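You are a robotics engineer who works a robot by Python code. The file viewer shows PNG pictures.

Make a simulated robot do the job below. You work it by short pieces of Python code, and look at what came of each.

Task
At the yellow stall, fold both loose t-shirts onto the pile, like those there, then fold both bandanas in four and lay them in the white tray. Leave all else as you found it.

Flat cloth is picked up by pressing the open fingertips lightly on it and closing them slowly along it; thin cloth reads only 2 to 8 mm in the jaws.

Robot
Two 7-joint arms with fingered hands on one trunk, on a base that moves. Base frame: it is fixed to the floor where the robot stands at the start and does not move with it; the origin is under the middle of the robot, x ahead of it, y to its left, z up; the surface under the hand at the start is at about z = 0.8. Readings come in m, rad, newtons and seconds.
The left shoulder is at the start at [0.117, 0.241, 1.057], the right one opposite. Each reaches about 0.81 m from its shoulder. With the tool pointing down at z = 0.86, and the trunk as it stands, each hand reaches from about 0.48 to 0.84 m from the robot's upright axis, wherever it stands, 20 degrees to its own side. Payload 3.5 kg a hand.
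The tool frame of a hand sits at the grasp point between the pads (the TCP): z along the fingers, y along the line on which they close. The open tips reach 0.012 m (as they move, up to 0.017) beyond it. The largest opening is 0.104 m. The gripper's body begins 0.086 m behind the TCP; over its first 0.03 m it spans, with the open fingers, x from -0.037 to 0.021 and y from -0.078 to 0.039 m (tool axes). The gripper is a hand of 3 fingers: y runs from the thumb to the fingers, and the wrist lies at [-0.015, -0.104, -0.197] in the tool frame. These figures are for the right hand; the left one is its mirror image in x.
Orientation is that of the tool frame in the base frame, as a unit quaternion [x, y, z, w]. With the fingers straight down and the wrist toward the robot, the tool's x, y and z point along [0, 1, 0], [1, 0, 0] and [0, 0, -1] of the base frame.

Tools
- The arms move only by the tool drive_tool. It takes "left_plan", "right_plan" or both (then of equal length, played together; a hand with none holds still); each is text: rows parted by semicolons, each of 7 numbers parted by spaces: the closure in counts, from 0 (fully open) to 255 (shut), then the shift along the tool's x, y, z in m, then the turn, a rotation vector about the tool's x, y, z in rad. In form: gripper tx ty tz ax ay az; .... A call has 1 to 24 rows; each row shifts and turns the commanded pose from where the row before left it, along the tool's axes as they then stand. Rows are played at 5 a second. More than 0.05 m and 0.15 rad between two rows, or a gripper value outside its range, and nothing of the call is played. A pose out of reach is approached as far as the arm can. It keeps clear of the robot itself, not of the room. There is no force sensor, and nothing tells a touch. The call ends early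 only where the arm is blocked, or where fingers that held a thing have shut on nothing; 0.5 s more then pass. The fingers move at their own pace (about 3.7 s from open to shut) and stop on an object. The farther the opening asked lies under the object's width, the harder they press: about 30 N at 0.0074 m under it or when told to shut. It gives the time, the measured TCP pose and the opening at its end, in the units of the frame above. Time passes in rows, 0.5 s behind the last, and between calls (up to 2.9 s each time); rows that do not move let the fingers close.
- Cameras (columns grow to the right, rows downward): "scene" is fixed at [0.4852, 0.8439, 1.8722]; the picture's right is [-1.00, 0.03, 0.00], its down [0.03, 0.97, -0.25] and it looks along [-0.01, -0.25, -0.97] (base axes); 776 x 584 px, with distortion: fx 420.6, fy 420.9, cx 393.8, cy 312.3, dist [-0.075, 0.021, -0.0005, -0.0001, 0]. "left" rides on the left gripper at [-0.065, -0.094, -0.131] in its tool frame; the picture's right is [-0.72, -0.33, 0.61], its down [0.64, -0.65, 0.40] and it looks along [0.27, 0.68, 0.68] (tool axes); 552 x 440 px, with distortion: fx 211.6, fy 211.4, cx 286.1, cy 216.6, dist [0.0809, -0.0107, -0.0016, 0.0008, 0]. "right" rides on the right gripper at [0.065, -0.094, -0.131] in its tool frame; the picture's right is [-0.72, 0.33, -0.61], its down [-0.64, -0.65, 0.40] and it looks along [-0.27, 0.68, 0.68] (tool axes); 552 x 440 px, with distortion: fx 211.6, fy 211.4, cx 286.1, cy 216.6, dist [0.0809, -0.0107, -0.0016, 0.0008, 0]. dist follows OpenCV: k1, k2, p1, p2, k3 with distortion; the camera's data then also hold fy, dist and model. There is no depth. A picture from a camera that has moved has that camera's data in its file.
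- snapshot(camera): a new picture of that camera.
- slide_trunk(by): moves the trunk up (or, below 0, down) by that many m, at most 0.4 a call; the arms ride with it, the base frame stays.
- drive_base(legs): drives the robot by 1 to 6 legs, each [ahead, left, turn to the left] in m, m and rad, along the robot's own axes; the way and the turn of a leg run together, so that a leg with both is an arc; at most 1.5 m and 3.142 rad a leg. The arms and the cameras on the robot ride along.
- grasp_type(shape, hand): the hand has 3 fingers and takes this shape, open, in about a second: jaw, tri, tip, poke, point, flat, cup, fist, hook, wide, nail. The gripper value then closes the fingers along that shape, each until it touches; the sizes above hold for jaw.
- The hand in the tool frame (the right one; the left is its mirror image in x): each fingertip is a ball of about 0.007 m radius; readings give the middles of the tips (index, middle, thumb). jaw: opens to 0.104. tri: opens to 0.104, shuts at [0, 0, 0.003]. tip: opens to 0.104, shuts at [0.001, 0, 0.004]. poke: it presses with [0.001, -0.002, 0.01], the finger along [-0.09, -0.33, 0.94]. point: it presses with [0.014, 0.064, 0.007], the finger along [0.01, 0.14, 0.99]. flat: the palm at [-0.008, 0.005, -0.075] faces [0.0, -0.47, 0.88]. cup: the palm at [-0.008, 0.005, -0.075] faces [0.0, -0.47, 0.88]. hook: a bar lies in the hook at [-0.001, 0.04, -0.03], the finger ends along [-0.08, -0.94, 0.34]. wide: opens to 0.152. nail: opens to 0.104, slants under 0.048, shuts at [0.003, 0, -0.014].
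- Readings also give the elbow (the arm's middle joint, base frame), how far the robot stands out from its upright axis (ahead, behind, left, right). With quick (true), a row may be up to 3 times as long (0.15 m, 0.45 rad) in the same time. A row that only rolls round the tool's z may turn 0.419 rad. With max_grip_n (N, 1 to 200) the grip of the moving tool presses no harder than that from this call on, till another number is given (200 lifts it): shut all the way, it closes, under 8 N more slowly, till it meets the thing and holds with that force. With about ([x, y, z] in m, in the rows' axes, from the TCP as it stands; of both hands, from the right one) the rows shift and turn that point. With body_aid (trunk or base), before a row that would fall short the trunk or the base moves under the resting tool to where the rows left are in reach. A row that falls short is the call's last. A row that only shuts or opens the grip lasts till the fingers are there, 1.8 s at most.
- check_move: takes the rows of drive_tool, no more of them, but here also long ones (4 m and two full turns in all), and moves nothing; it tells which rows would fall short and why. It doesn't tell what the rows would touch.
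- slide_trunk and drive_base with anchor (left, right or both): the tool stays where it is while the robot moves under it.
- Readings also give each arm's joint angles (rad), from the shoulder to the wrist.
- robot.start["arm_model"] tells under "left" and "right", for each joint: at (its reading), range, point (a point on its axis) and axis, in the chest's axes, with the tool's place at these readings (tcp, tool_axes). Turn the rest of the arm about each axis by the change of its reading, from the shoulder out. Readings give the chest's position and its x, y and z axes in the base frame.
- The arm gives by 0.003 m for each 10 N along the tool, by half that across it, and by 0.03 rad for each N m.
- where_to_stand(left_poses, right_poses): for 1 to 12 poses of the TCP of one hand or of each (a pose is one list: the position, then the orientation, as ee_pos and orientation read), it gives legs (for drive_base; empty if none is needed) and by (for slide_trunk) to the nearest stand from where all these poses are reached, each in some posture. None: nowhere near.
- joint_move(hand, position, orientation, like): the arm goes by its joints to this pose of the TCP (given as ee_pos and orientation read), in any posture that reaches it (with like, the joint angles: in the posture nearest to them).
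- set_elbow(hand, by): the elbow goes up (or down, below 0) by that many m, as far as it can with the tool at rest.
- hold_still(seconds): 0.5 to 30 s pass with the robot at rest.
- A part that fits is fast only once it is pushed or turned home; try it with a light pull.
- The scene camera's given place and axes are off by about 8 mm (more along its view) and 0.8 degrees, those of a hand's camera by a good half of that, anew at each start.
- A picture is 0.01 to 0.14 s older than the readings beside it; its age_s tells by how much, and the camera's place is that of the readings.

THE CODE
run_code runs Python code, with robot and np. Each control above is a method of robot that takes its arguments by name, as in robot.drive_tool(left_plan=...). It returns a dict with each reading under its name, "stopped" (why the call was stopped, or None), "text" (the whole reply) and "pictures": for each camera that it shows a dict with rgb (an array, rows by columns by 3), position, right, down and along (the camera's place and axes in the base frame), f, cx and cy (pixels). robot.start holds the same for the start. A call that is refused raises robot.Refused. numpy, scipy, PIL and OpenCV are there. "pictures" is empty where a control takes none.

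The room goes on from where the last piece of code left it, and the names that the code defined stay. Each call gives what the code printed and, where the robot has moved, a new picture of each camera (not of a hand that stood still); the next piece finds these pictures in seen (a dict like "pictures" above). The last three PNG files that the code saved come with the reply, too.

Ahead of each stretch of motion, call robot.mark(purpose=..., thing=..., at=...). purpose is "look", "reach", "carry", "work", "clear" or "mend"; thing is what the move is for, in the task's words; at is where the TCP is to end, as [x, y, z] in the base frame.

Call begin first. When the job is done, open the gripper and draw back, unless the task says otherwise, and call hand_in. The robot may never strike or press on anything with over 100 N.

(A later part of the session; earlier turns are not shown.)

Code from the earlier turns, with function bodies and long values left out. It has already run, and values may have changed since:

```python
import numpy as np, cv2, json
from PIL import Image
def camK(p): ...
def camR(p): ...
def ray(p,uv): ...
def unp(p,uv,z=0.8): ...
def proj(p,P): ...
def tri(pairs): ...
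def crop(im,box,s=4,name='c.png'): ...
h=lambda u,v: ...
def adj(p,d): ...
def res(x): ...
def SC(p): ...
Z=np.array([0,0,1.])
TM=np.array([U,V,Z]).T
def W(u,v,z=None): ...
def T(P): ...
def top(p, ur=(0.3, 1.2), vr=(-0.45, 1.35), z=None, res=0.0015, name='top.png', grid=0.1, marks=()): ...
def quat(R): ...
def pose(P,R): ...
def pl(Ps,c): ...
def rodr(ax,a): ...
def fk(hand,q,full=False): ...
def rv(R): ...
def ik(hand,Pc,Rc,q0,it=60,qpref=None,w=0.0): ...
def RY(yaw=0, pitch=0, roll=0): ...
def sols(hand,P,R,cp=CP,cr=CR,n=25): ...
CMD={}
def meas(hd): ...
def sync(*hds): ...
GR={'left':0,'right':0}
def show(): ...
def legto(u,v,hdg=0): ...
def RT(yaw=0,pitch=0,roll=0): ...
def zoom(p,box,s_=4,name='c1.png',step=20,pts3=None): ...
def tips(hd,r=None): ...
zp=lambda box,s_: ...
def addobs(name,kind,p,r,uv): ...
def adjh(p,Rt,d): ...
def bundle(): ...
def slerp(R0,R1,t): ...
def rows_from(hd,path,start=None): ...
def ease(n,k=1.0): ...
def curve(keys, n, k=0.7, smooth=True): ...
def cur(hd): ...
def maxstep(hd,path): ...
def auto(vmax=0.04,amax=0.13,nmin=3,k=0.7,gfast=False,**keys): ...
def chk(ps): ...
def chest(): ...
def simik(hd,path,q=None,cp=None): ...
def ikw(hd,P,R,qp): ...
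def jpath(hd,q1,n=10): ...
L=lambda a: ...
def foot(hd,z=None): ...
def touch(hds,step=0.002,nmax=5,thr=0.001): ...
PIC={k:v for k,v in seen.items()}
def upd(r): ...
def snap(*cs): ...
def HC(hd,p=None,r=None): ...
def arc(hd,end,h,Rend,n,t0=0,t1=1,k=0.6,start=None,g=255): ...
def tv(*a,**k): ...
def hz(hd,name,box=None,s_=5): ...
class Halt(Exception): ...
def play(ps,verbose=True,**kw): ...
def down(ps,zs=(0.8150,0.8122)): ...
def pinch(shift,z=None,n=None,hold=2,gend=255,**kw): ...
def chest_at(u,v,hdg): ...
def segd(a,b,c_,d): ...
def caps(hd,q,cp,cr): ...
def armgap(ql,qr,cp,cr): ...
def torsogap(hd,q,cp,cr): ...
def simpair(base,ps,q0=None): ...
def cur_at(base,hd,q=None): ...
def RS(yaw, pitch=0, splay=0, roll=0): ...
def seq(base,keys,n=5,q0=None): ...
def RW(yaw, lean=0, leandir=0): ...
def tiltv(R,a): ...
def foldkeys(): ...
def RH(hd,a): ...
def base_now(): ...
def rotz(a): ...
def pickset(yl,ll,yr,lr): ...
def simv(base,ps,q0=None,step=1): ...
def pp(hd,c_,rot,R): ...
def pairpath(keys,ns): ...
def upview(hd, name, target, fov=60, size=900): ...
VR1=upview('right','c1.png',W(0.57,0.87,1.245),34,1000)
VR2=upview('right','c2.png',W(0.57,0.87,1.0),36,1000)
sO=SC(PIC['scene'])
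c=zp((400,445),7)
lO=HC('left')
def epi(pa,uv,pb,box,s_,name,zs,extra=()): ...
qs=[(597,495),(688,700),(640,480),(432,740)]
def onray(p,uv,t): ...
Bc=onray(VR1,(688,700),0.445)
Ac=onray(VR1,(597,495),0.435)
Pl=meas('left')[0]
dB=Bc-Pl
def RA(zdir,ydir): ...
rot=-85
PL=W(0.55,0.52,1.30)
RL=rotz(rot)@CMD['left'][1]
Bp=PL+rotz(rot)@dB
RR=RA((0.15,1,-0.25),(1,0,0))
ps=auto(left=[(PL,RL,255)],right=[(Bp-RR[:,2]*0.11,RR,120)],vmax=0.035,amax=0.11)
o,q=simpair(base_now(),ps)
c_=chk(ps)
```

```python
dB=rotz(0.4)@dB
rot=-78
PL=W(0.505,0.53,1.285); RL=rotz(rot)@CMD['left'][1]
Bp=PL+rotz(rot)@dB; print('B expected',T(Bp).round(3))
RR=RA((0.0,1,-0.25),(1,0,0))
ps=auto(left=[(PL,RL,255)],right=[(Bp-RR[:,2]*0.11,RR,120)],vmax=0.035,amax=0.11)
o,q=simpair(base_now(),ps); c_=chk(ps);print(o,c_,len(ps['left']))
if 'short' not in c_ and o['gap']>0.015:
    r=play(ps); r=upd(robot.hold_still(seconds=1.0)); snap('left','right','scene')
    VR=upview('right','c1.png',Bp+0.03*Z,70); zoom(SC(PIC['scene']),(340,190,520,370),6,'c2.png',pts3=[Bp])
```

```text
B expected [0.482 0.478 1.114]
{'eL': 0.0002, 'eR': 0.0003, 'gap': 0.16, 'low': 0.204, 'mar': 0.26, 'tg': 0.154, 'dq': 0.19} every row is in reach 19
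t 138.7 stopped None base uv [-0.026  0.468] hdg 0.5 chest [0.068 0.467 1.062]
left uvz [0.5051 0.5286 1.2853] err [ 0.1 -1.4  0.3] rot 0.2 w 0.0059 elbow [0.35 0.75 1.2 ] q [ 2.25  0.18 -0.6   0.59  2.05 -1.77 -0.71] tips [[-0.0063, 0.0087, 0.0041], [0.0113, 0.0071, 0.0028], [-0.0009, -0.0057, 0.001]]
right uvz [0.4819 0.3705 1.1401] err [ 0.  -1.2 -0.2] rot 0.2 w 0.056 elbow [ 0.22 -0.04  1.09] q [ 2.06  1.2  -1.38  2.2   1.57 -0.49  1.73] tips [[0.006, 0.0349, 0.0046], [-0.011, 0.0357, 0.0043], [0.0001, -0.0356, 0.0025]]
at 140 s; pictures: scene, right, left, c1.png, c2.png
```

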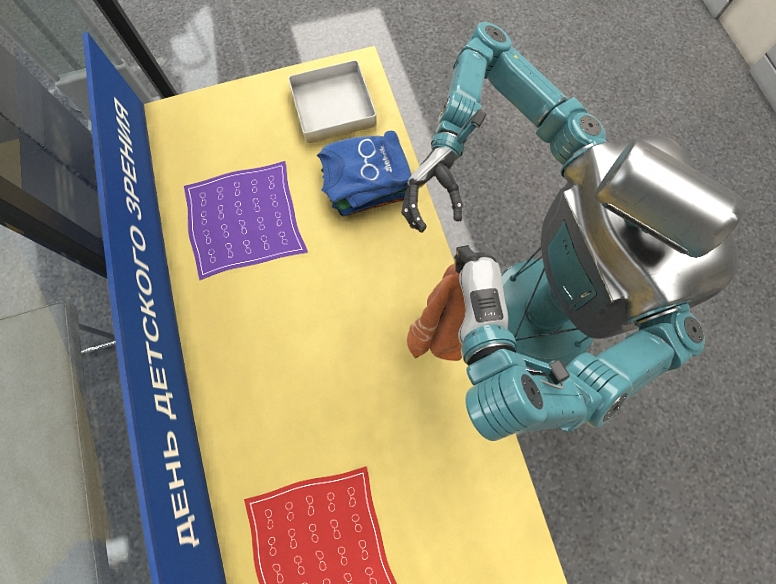

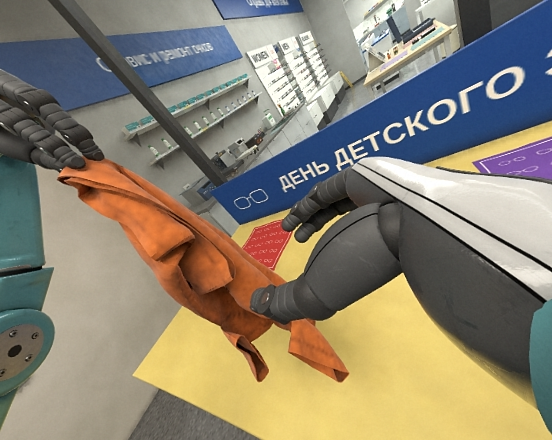

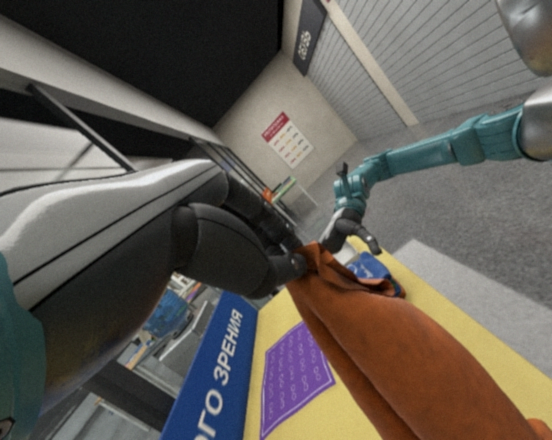

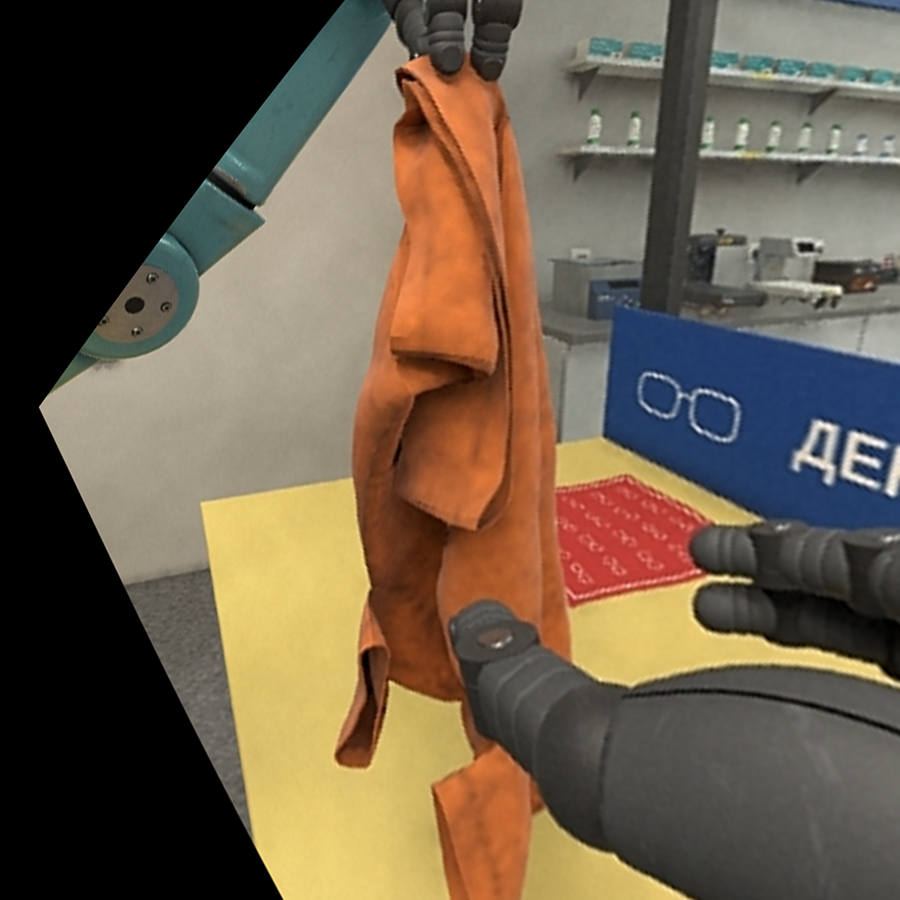

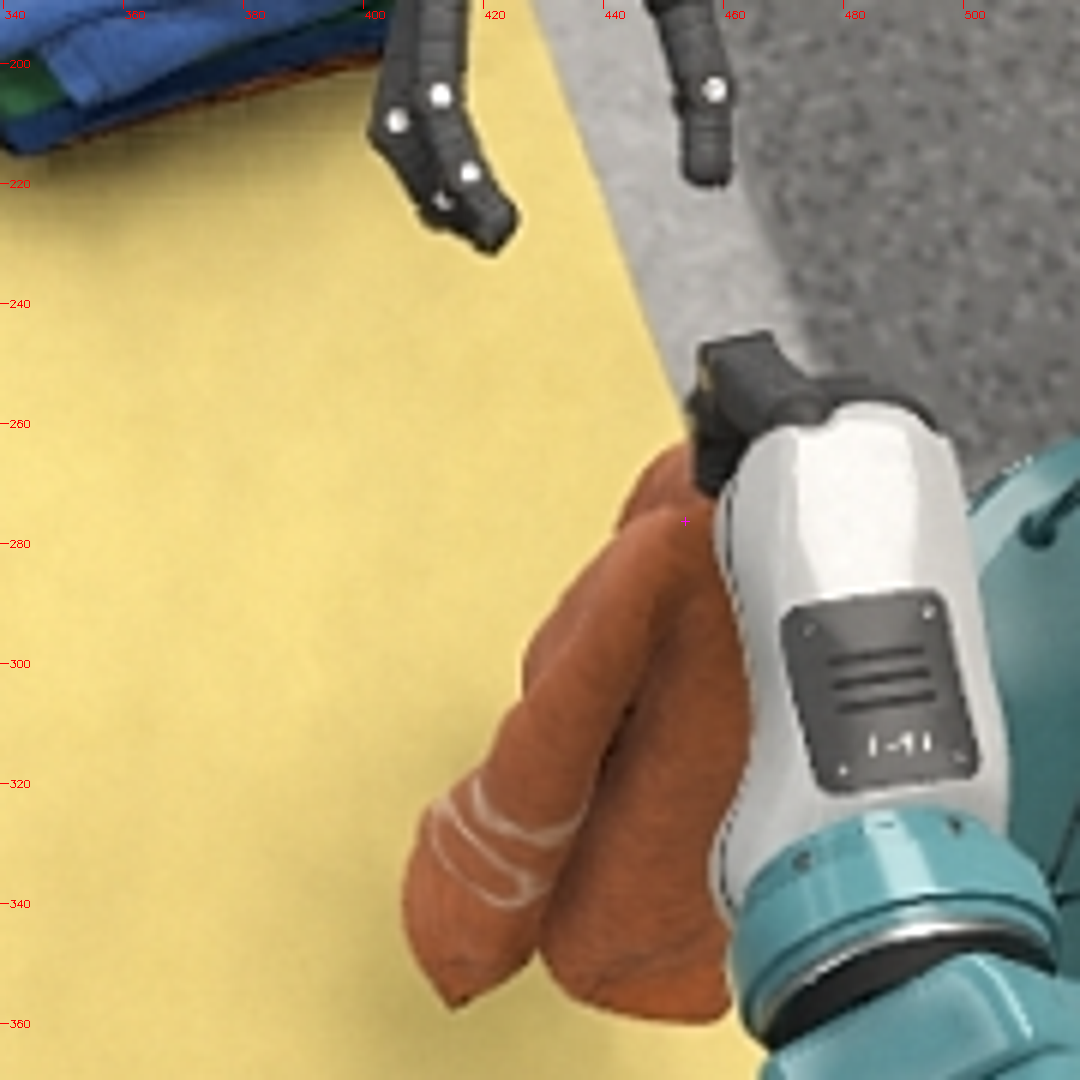

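```python
VR3=upview('right','c1.png',W(0.49,0.49,1.17),42,1100)
# earlier view carried along with the left hand
P_old=W(0.5694,0.88,1.3601); P_new=meas('left')[0]; Rr=rotz(rot+0.4)
def carry(p,Po,Pn,Rr):
    q=dict(p); q['position']=Pn+Rr@(np.array(p['position'])-Po)
    for k in('right','down','along'): q[k]=Rr@np.array(p[k])
    return q
V1c=carry(VR1,P_old,P_new,Rr)
for n_,pa,pb in(('B',(688,700),(478,528)),('Bin',(432,740),(400,490)),('A-a',(597,495),(393,350)),('A-b',(640,480),(393,350)),('A-c',(640,480),(492,372)),('A-d',(597,495),(492,372))):
    X,e=tri([(V1c,pa),(VR,pb)]);print(n_,T(X).round(3),np.round(e,4))
print(T(VR['position']))
hz('left','c2.png',(270,200,450,360),6)
```

```text
B [0.492 0.472 1.113] [0.0028 0.0028]
Bin [0.483 0.546 1.1  ] [0.0019 0.0019]
A-a [0.47  0.506 1.173] [0.0065 0.0065]
A-b [0.467 0.495 1.176] [0.0059 0.0059]
A-c [0.501 0.482 1.176] [0.0036 0.0036]
A-d [0.507 0.494 1.173] [0.0034 0.0034]
[0.38746313 0.25894323 1.23353295]
at 140 s; pictures: c1.png, c2.png
```

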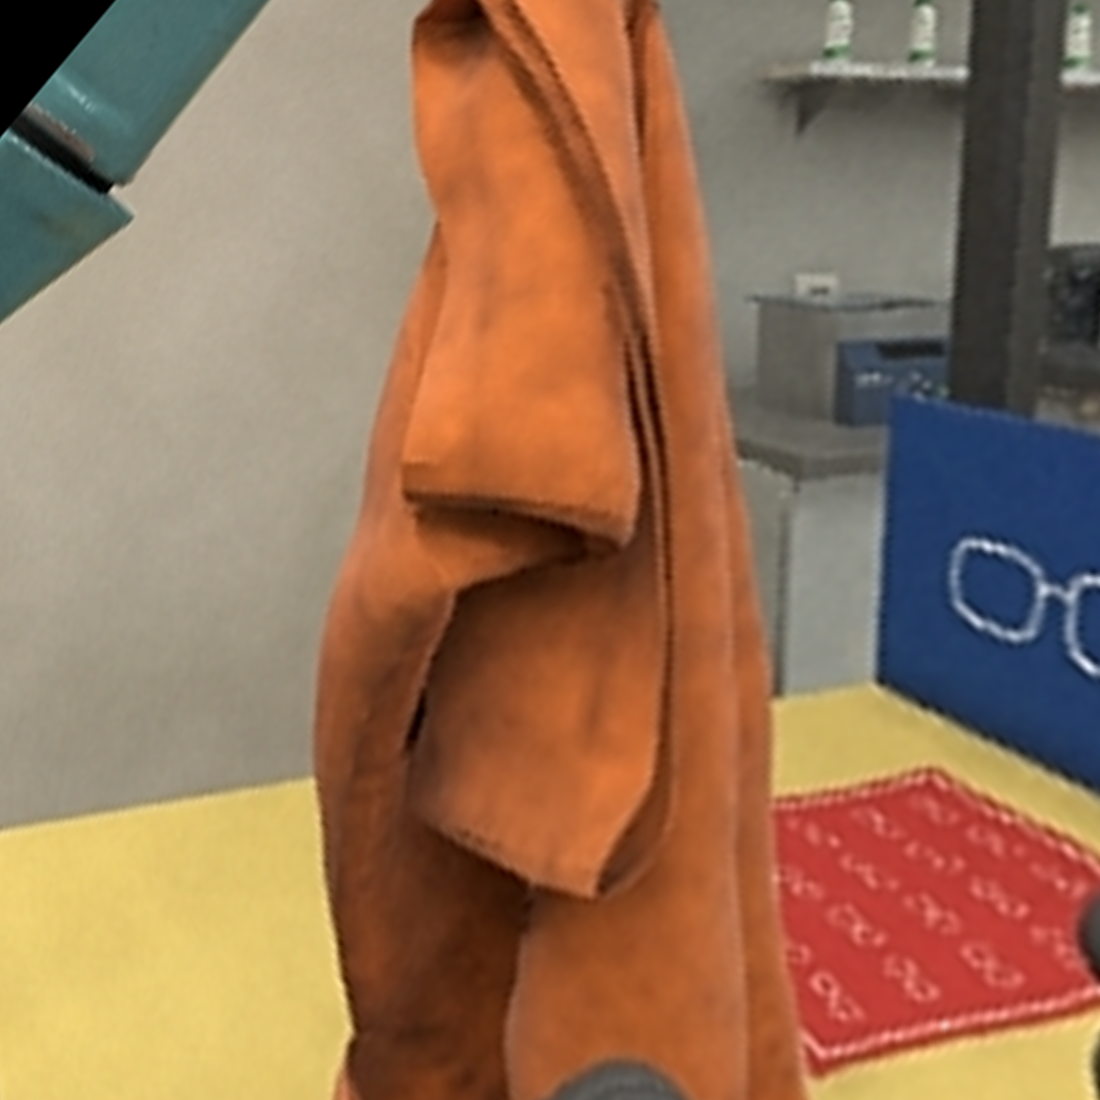

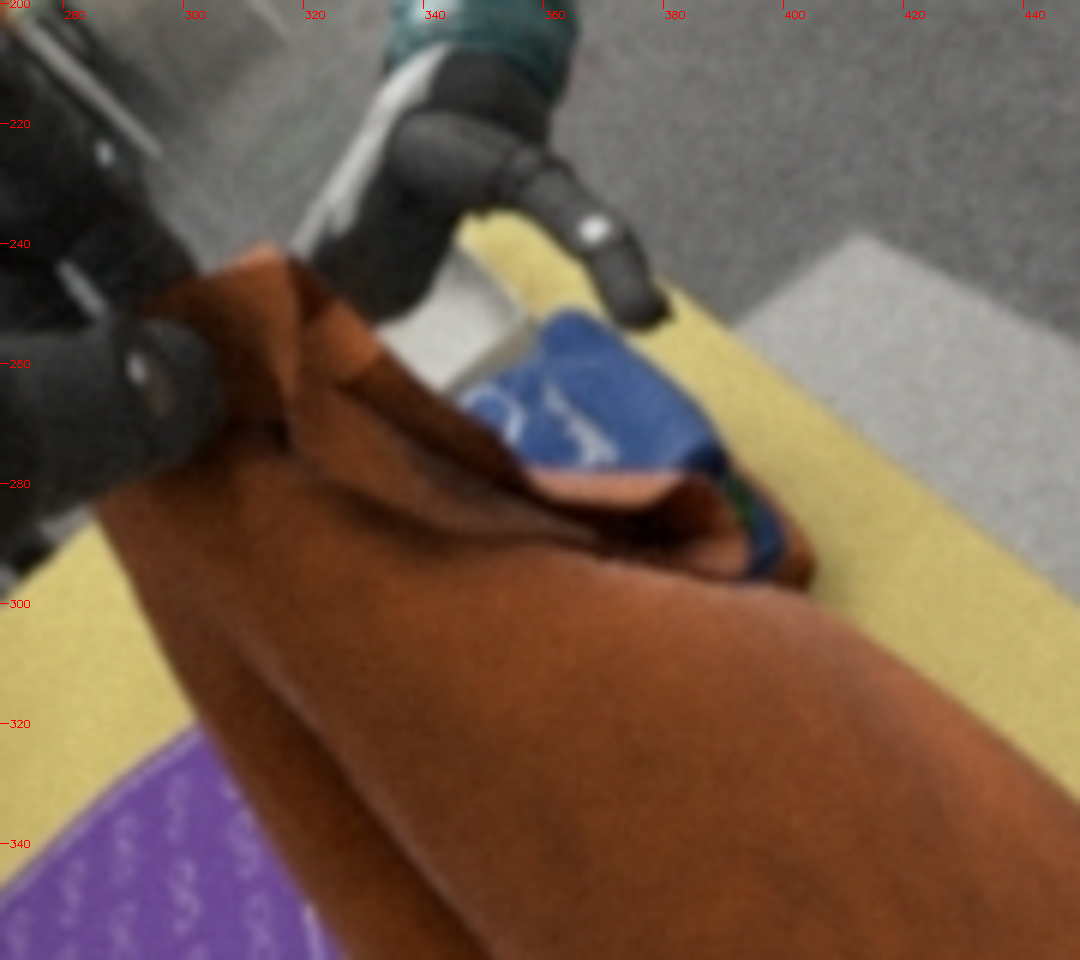

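```python
RR=RA((0.0,1,-0.15),(1,0,0))
r=play(auto(right=[(W(0.496,0.44,1.132),RR,185)],vmax=0.025,gfast=True)); snap('right')
VR4=upview('right','c1.png',W(0.495,0.48,1.13),50,1000)
print(T(tips('right')).round(3))
```

```text
t 141.0 stopped None base uv [-0.026  0.468] hdg 0.5 chest [0.068 0.467 1.062]
left uvz [0.5053 0.5285 1.2852] err [ 0.3 -1.5  0.2] rot 0.3 w 0.0059 elbow [0.35 0.75 1.2 ] q [ 2.25  0.18 -0.61  0.59  2.05 -1.77 -0.71] tips [[-0.0063, 0.0087, 0.0041], [0.0113, 0.0071, 0.0028], [-0.0009, -0.0057, 0.001]]
right uvz [0.4961 0.439  1.1318] err [ 0.1 -1.  -0.2] rot 0.4 w 0.0279 elbow [ 0.28 -0.01  1.08] q [ 1.94  0.98 -1.35  2.2   1.   -0.46  2.26] tips [[0.0055, 0.0199, 0.0043], [-0.0102, 0.0212, 0.0047], [-0.0005, -0.0207, 0.0032]]
[[0.516 0.444 1.137]
 [0.517 0.442 1.121]
 [0.475 0.442 1.131]]
at 141 s; pictures: scene, right, c1.png
```

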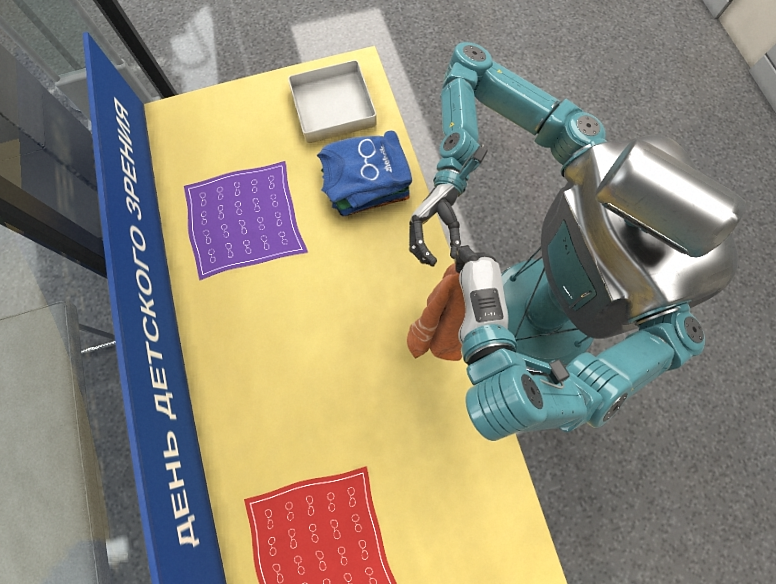

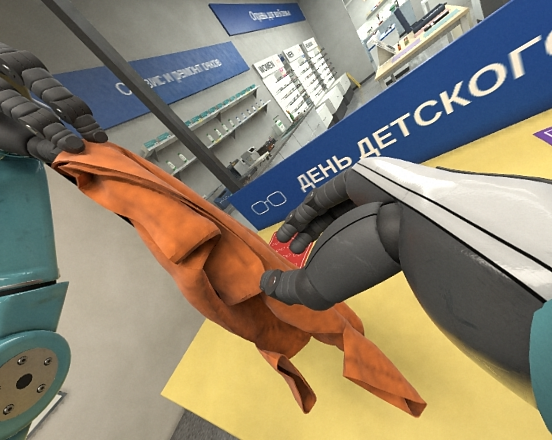

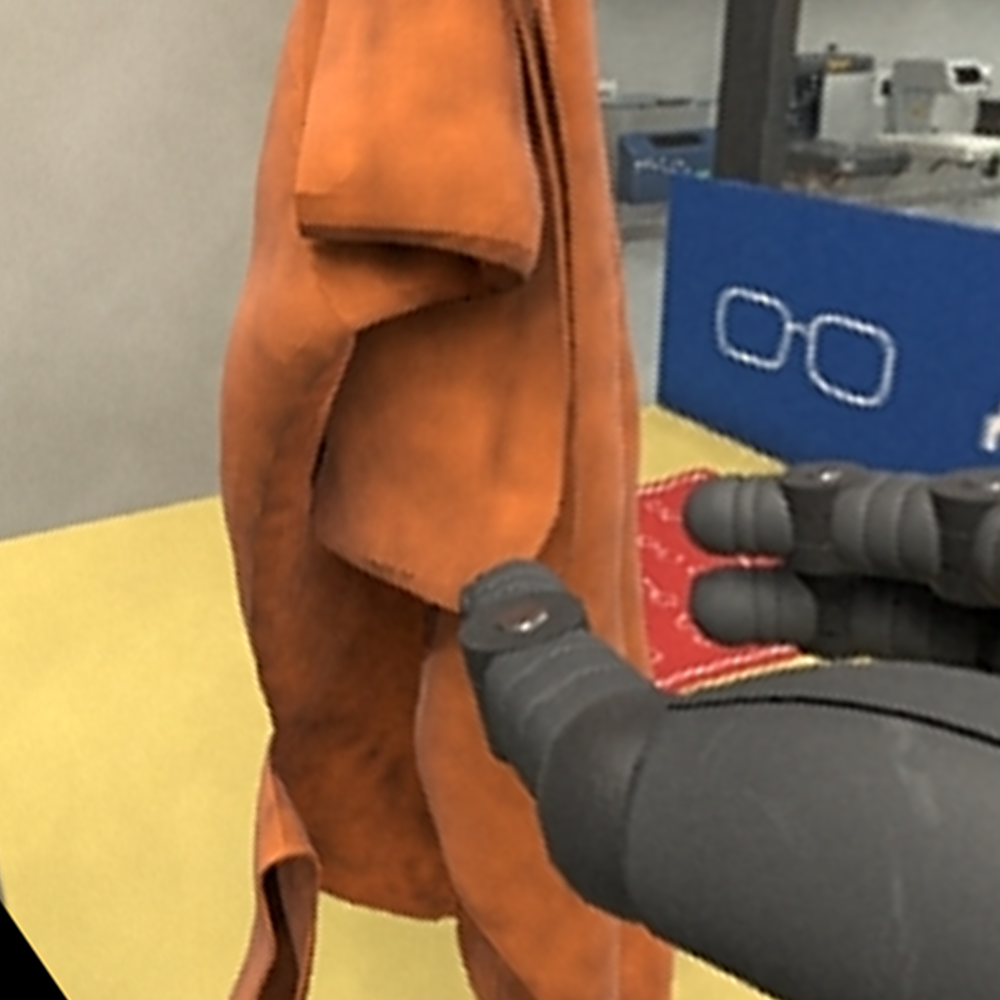

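```python
for n_,pa,pb in(('bend',(655,785),(556,520)),('A',(405,495),(298,228)),('Bin',(420,820),(318,542))):
    X,e=tri([(VR3,pa),(VR4,pb)]);print(n_,T(X).round(3),np.round(e,4))
r=play(auto(right=[(W(0.493,0.488,1.127),RR,185)],vmax=0.014),verbose=False)
snap('right'); upview('right','c1.png',W(0.495,0.49,1.13),60,900)
robot.mark(purpose='work',thing='orange t-shirt, spread by its hem corners',at=L(W(0.5,0.40,1.30)))
r=pinch({'right':0.004},max_grip_n=14)
snap('right'); upview('right','c2.png',W(0.495,0.49,1.13),60,900)
```

```text
bend [0.5   0.468 1.13 ] [0.0007 0.0007]
A [0.465 0.496 1.181] [0. 0.]
Bin [0.499 0.595 1.07 ] [0.0003 0.0003]
t 146.0 stopped None base uv [-0.026  0.468] hdg 0.5 chest [0.068 0.467 1.063]
left uvz [0.5052 0.5286 1.2852] err [ 0.2 -1.4  0.2] rot 0.3 w 0.0059 elbow [0.35 0.75 1.2 ] q [ 2.25  0.18 -0.61  0.59  2.05 -1.77 -0.71] tips [[-0.0063, 0.0087, 0.0041], [0.0113, 0.0071, 0.0028], [-0.0009, -0.0057, 0.001]]
right uvz [0.4967 0.4867 1.1268] err [-0.3 -1.3 -0.2] rot 0.3 w 0.0059 elbow [0.32 0.03 1.07] q [ 1.89  0.82 -1.31  2.17  0.8  -0.58  2.42] tips [[0.0052, 0.0066, 0.0029], [-0.011, 0.0073, 0.0018], [-0.0007, 0.0006, -0.0006]]
at 146 s; pictures: scene, right, c1.png, c2.png
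```

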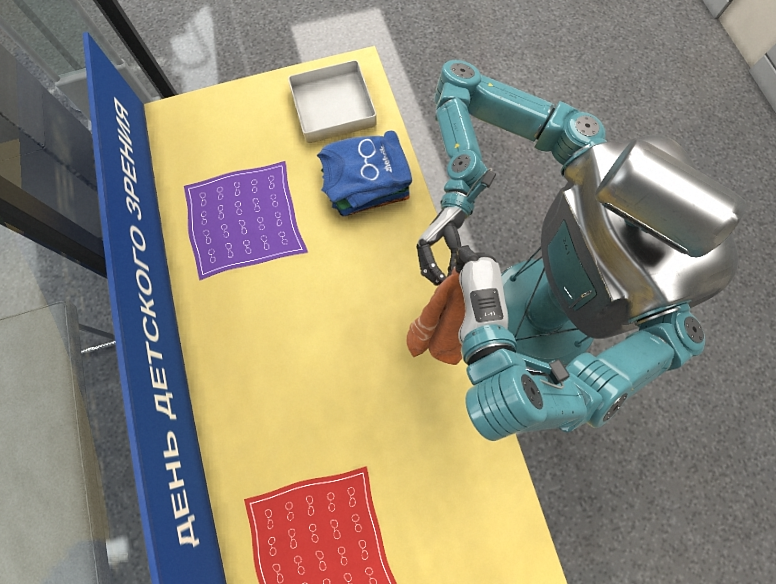

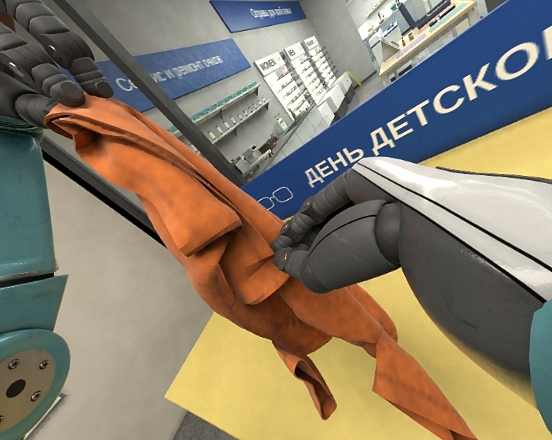

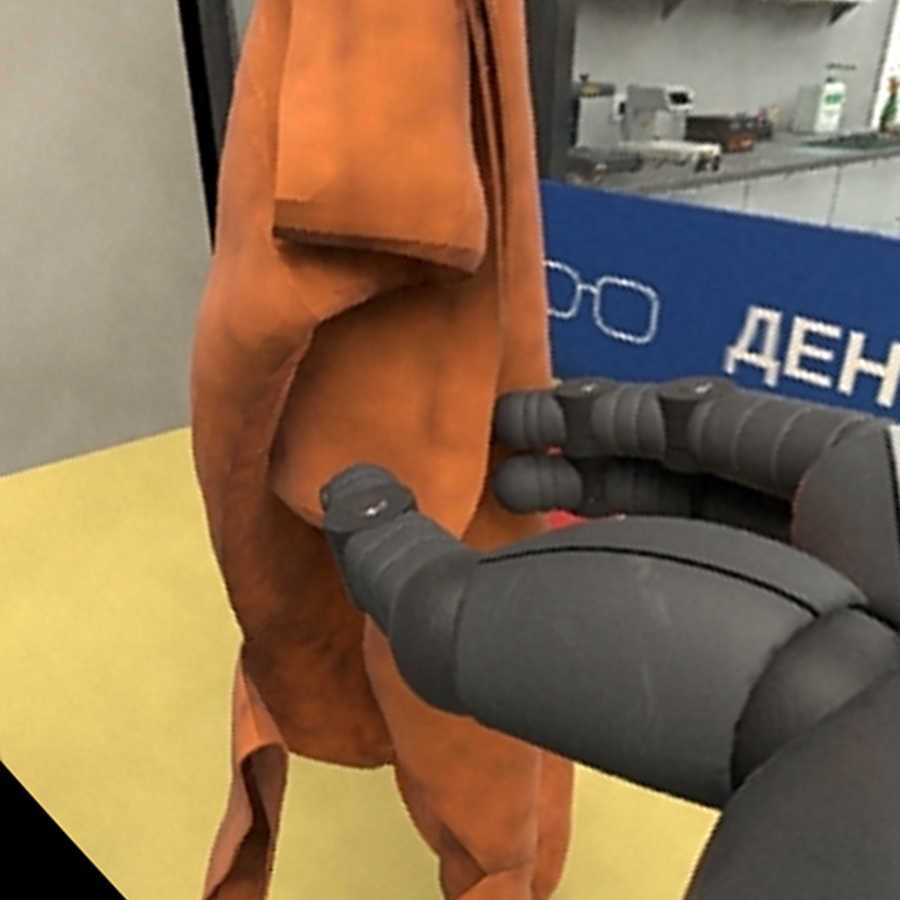

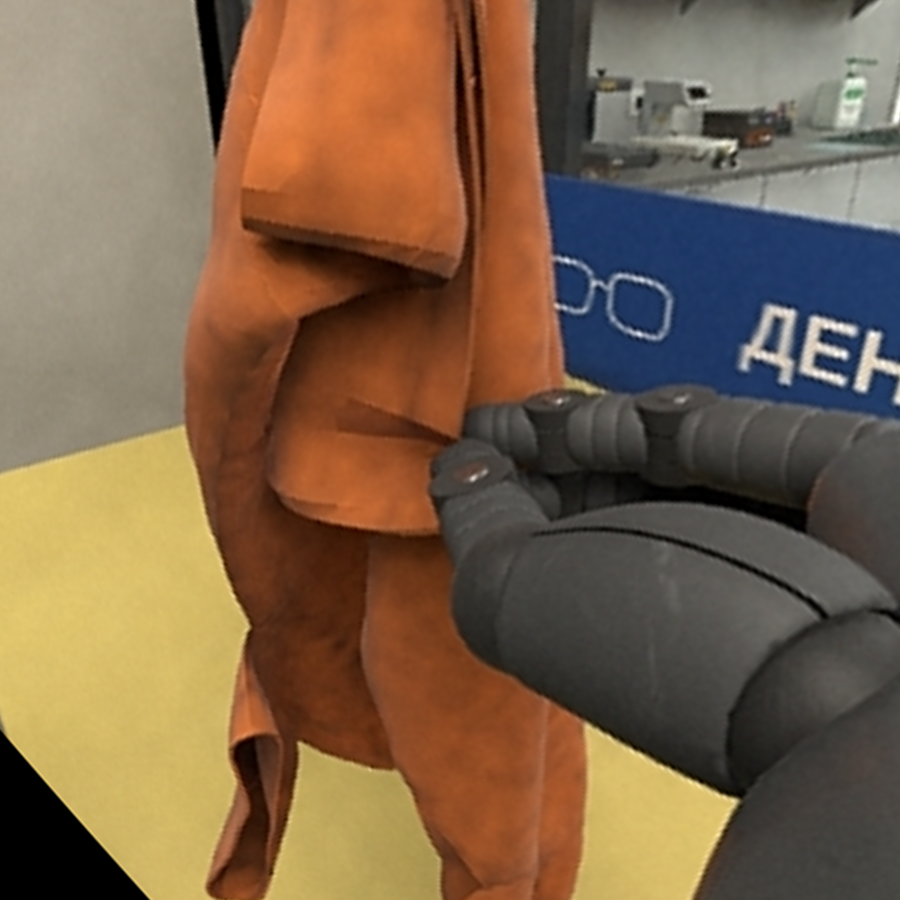

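```python
RLc=CMD['left'][1]
keys={'left':[(W(0.507,0.535,1.275),RLc,255),(W(0.51,0.535,1.245),RLc,255),(W(0.51,0.52,1.215),RLc,255)],
      'right':[(W(0.50,0.41,1.185),RA((0.05,1,-0.3),(1,0,0)),255),(W(0.51,0.385,1.285),RA((0.15,1,-0.6),(1,0,0)),255),(W(0.52,0.44,1.35),RA((0.25,1,-0.8),(1,0,0)),255)]}
ps=pairpath(keys,[6,5,6])
print([round(float(np.linalg.norm(a[0]-b[0])),3) for a,b in zip(ps['left'],ps['right'])])
o,q=simpair(base_now(),ps); c_=chk(ps);print(o,c_)
if 'short' not in c_ and o['gap']>0.015:
    r=play(ps); snap('left','right','scene')
    upview('right','c1.png',W(0.51,0.52,1.12),75); upview('left','c2.png',W(0.51,0.48,1.12),90)
```

```text
[0.164, 0.163, 0.162, 0.16, 0.157, 0.154, 0.149, 0.145, 0.145, 0.149, 0.155, 0.159, 0.161, 0.161, 0.16, 0.159, 0.157]
{'eL': 0.0001, 'eR': 0.0, 'gap': 0.074, 'low': 0.204, 'mar': 0.24, 'tg': 0.142, 'dq': 0.12} every row is in reach
{'stopped in row 6 (right hand)': 'the held thing left the tool; the commanded pose is now the measured one'}
t 147.4 stopped stopped in row 6 (right hand): the held thing left the tool; the commanded pose is now the measured one base uv [-0.026  0.468] hdg 0.5 chest [0.068 0.467 1.062]
left uvz [0.5064 0.5332 1.2766] err [-3.6 13.2 61.6] rot 0.2 w 0.0059 elbow [0.36 0.75 1.19] q [ 2.21  0.2  -0.6   0.65  2.06 -1.76 -0.7 ] tips [[-0.0063, 0.0087, 0.0041], [0.0113, 0.0071, 0.0028], [-0.0009, -0.0057, 0.001]]
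right uvz [0.4998 0.4137 1.1769] err [ -20.2  -26.3 -173.1] rot 24.5 w 0.0 elbow [ 0.27 -0.01  1.12] q [ 2.18  1.   -1.39  2.11  1.39 -0.6   1.97] tips [[0.0062, 0.004, 0.0045], [-0.0108, 0.004, 0.0028], [-0.001, -0.0046, 0.0021]]
Traceback (most recent call last):
  File "code67", line 9, in <module>
    r=play(ps); snap('left','right','scene')
  File "code28", line 15, in play
    show(); sync(*ps.keys()); raise Halt(r['stopped'])
                              ^^^^^^^^^^^^^^^^^^^^^^^^
Halt: stopped in row 6 (right hand): the held thing left the tool; the commanded pose is now the measured one
at 148 s; pictures: scene, right, left
```

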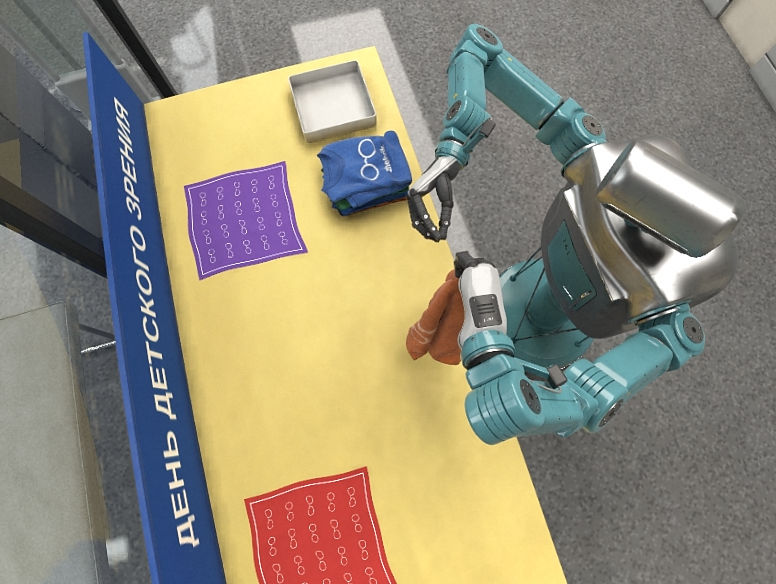

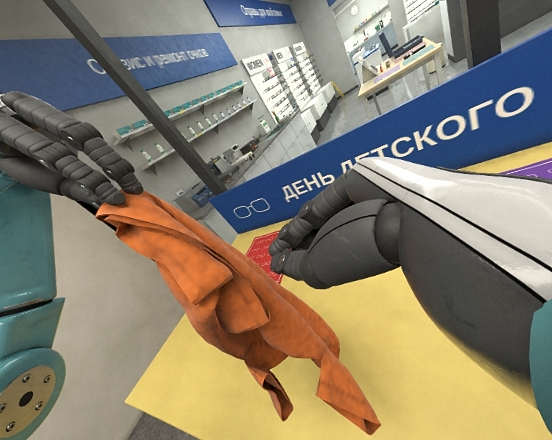

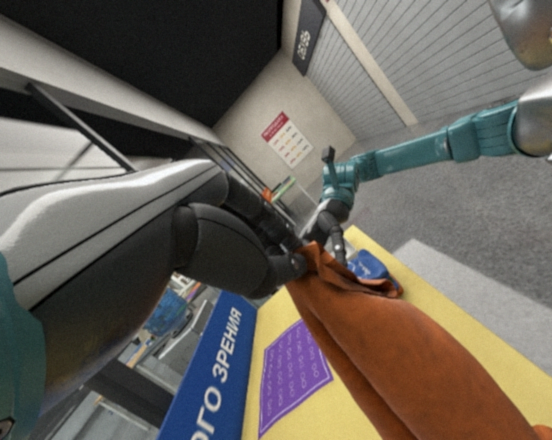

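```python
robot.mark(purpose='mend',thing='orange t-shirt, hem corner',at=L(W(0.495,0.50,1.12)))
snap('right','left'); VR5=upview('right','c1.png',W(0.495,0.49,1.15),50,1000); print(T(VR5['position']))
dP=meas('left')[0]-W(0.5051,0.5286,1.2853); print(T(dP))
```

```text
[0.40021535 0.3089403  1.27203228]
[ 0.00127731  0.0046225  -0.0087    ]
at 148 s; pictures: c1.png
```

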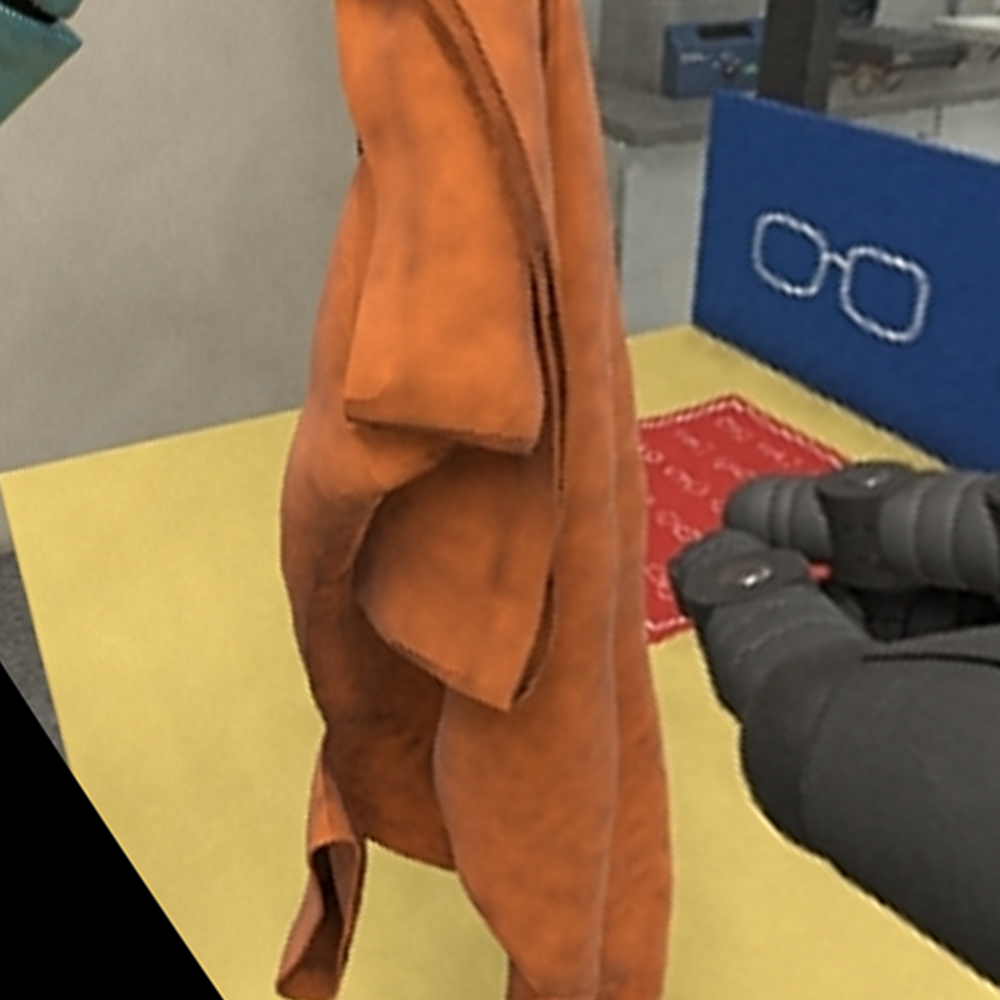

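```python
I3=np.eye(3); z0=np.zeros(3)
V3c=carry(VR3,z0,dP,I3); V1cc=carry(V1c,z0,dP,I3); V4c=carry(VR4,z0,dP,I3)
for n_,v in (('B35',[(V3c,(597,897)),(VR5,(508,710))]),('B15',[(V1cc,(688,700)),(VR5,(508,710))]),('A35',[(V3c,(405,495)),(VR5,(346,412))]),('A45',[(V4c,(298,228)),(VR5,(346,412))]),('A2 45',[(V4c,(525,272)),(VR5,(532,450))]),('sl45',[(V4c,(262,872)),(VR5,(310,850))])):
    X,e=tri(v);print(n_,T(X).round(3),np.round(e,4))
for t in (0.22,0.23,0.24,0.25,0.26,0.27,0.28,0.29): X=onray(VR5,(508,710),t); print(t,T(X).round(3),np.linalg.norm(X-meas('left')[0]).round(3))
sO=SC(PIC['scene']); snap('scene')
epi(VR5,[(508,710),(552,600)],SC(PIC['scene']),(400,220,500,320),10,'c1.png',np.arange(0.20,0.32,0.01))
```

```text
B35 [0.492 0.477 1.1  ] [0.0011 0.0011]
B15 [0.49  0.477 1.104] [0.0028 0.0028]
A35 [0.467 0.505 1.171] [0.0006 0.0006]
A45 [0.467 0.504 1.172] [0.0006 0.0006]
A2 45 [0.5   0.483 1.165] [0.0006 0.0006]
sl45 [0.461 0.564 0.98 ] [0.0011 0.0011]
0.22 [0.478 0.453 1.125] 0.174
0.23 [0.481 0.46  1.118] 0.176
0.24 [0.485 0.466 1.112] 0.179
0.25 [0.488 0.473 1.105] 0.183
0.26 [0.492 0.479 1.098] 0.187
0.27 [0.495 0.486 1.092] 0.191
0.28 [0.499 0.492 1.085] 0.196
0.29 [0.502 0.499 1.078] 0.201
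at 149 s; pictures: c1.png
```

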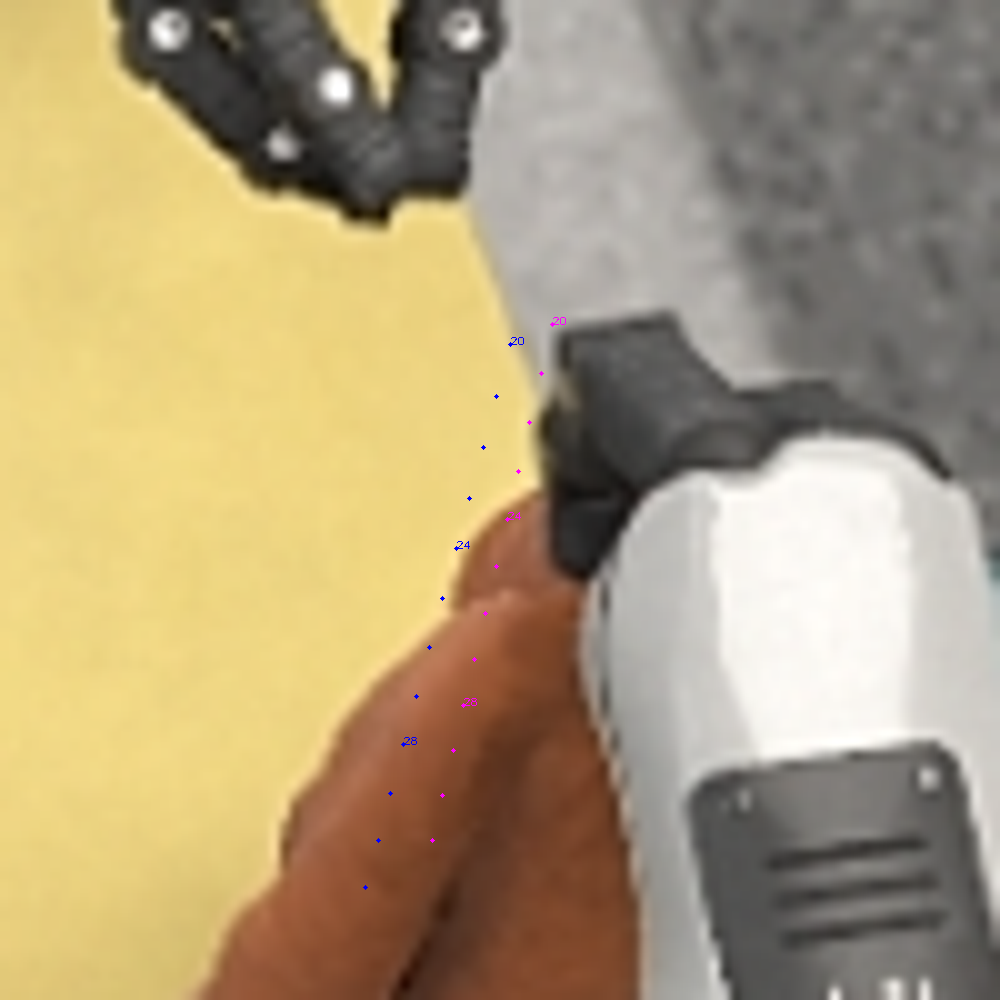

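```python
RR=RA((-0.15,1,0.4),(1,0,0)); Pt=W(0.499,0.494,1.117)
GR['right']=175
ps=pairpath({'right':[(Pt-RR[:,2]*0.055,RR,175),(Pt,RR,175)]},[8,6])
o,q=simpair(base_now(),ps); c_=chk(ps);print(o,c_,maxstep('right',ps['right']))
if 'short' not in c_:
    r=play(ps); snap('right'); upview('right','c1.png',Pt,60,900); print(T(tips('right')).round(3))
```

```text
{'eL': 0.0, 'eR': 0.0003, 'gap': 0.109, 'low': 0.049, 'mar': 0.33, 'tg': 0.164, 'dq': 0.19} every row is in reach (np.float64(0.01713635522397274), np.float64(0.08483959336427224))
t 152.4 stopped None base uv [-0.026  0.468] hdg 0.5 chest [0.069 0.467 1.062]
left uvz [0.5069 0.5335 1.2765] err [ 0.5  0.3 -0.1] rot 0.2 w 0.0059 elbow [0.36 0.75 1.19] q [ 2.21  0.2  -0.6   0.65  2.06 -1.76 -0.7 ] tips [[-0.0063, 0.0087, 0.0041], [0.0113, 0.0071, 0.0028], [-0.0009, -0.0057, 0.001]]
right uvz [0.499  0.4944 1.1169] err [-0.   0.4 -0.1] rot 0.2 w 0.0327 elbow [0.3  0.09 0.9 ] q [ 1.13  0.56 -0.82  2.08  0.48 -0.24  2.36] tips [[0.0056, 0.0232, 0.0044], [-0.0114, 0.0233, 0.0043], [0.0006, -0.0246, 0.003]]
[[0.521 0.499 1.125]
 [0.521 0.505 1.109]
 [0.474 0.494 1.117]]
at 153 s; pictures: scene, right, c1.png
```

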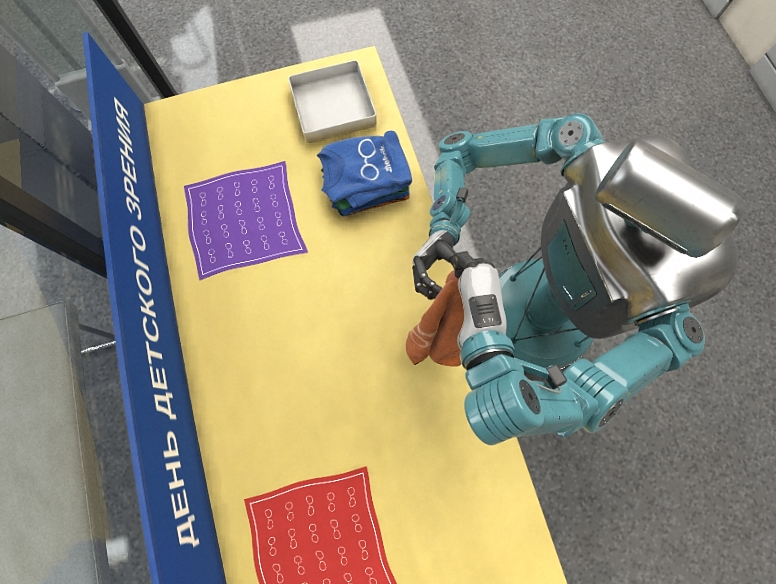

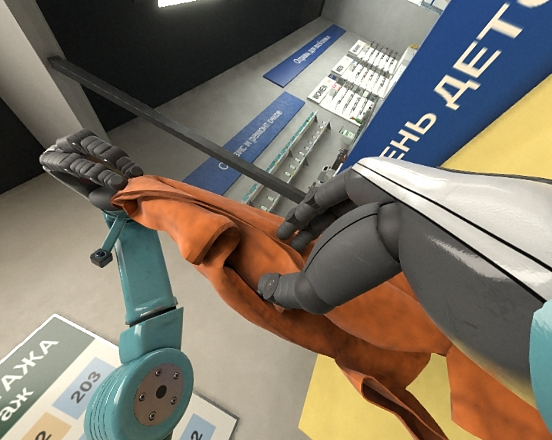

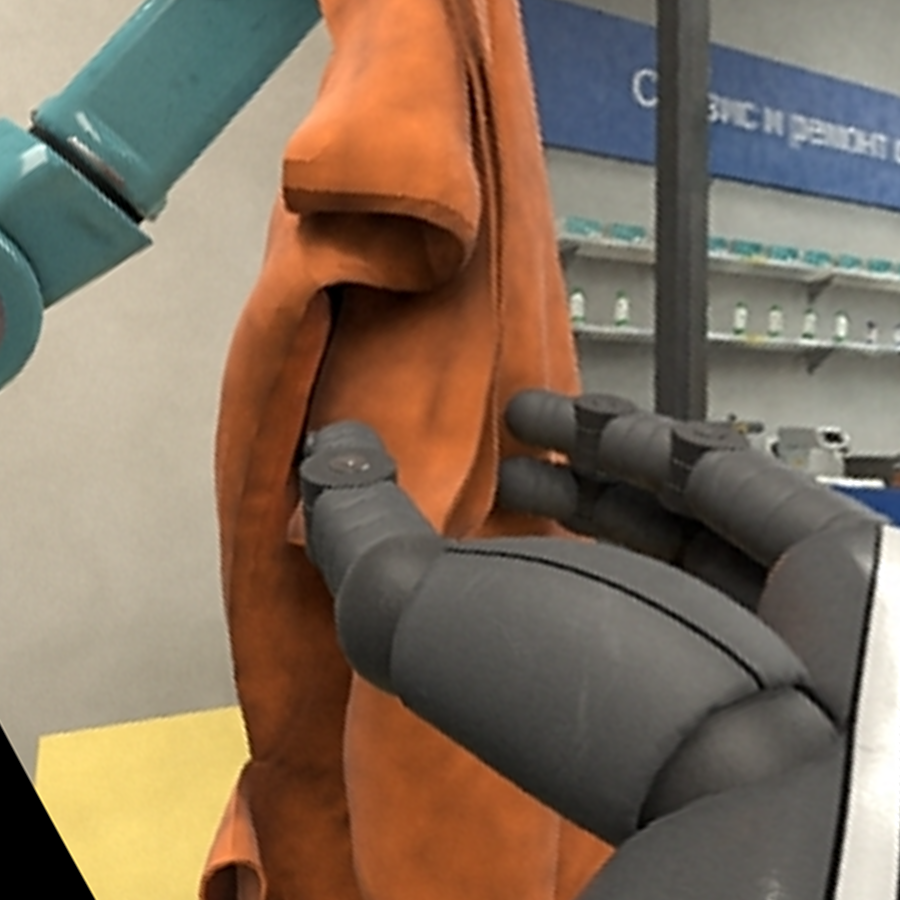

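```python
Pt=W(0.486,0.500,1.116)
r=play(auto(right=[(Pt,RR,175)],vmax=0.006)); snap('right'); upview('right','c1.png',Pt,60,900)
```

```text
t 155.1 stopped None base uv [-0.026  0.468] hdg 0.5 chest [0.068 0.467 1.062]
left uvz [0.5068 0.5334 1.2765] err [ 0.5  0.2 -0.1] rot 0.2 w 0.0059 elbow [0.36 0.75 1.19] q [ 2.21  0.2  -0.6   0.65  2.06 -1.76 -0.7 ] tips [[-0.0063, 0.0087, 0.0041], [0.0113, 0.0071, 0.0028], [-0.0009, -0.0057, 0.001]]
right uvz [0.4859 0.4995 1.116 ] err [-0.1 -0.5  0. ] rot 0.2 w 0.0327 elbow [0.3  0.09 0.89] q [ 1.1   0.55 -0.82  2.13  0.4  -0.28  2.42] tips [[0.0056, 0.0232, 0.0044], [-0.0114, 0.0233, 0.0043], [0.0006, -0.0246, 0.003]]
at 155 s; pictures: scene, right, c1.png
```

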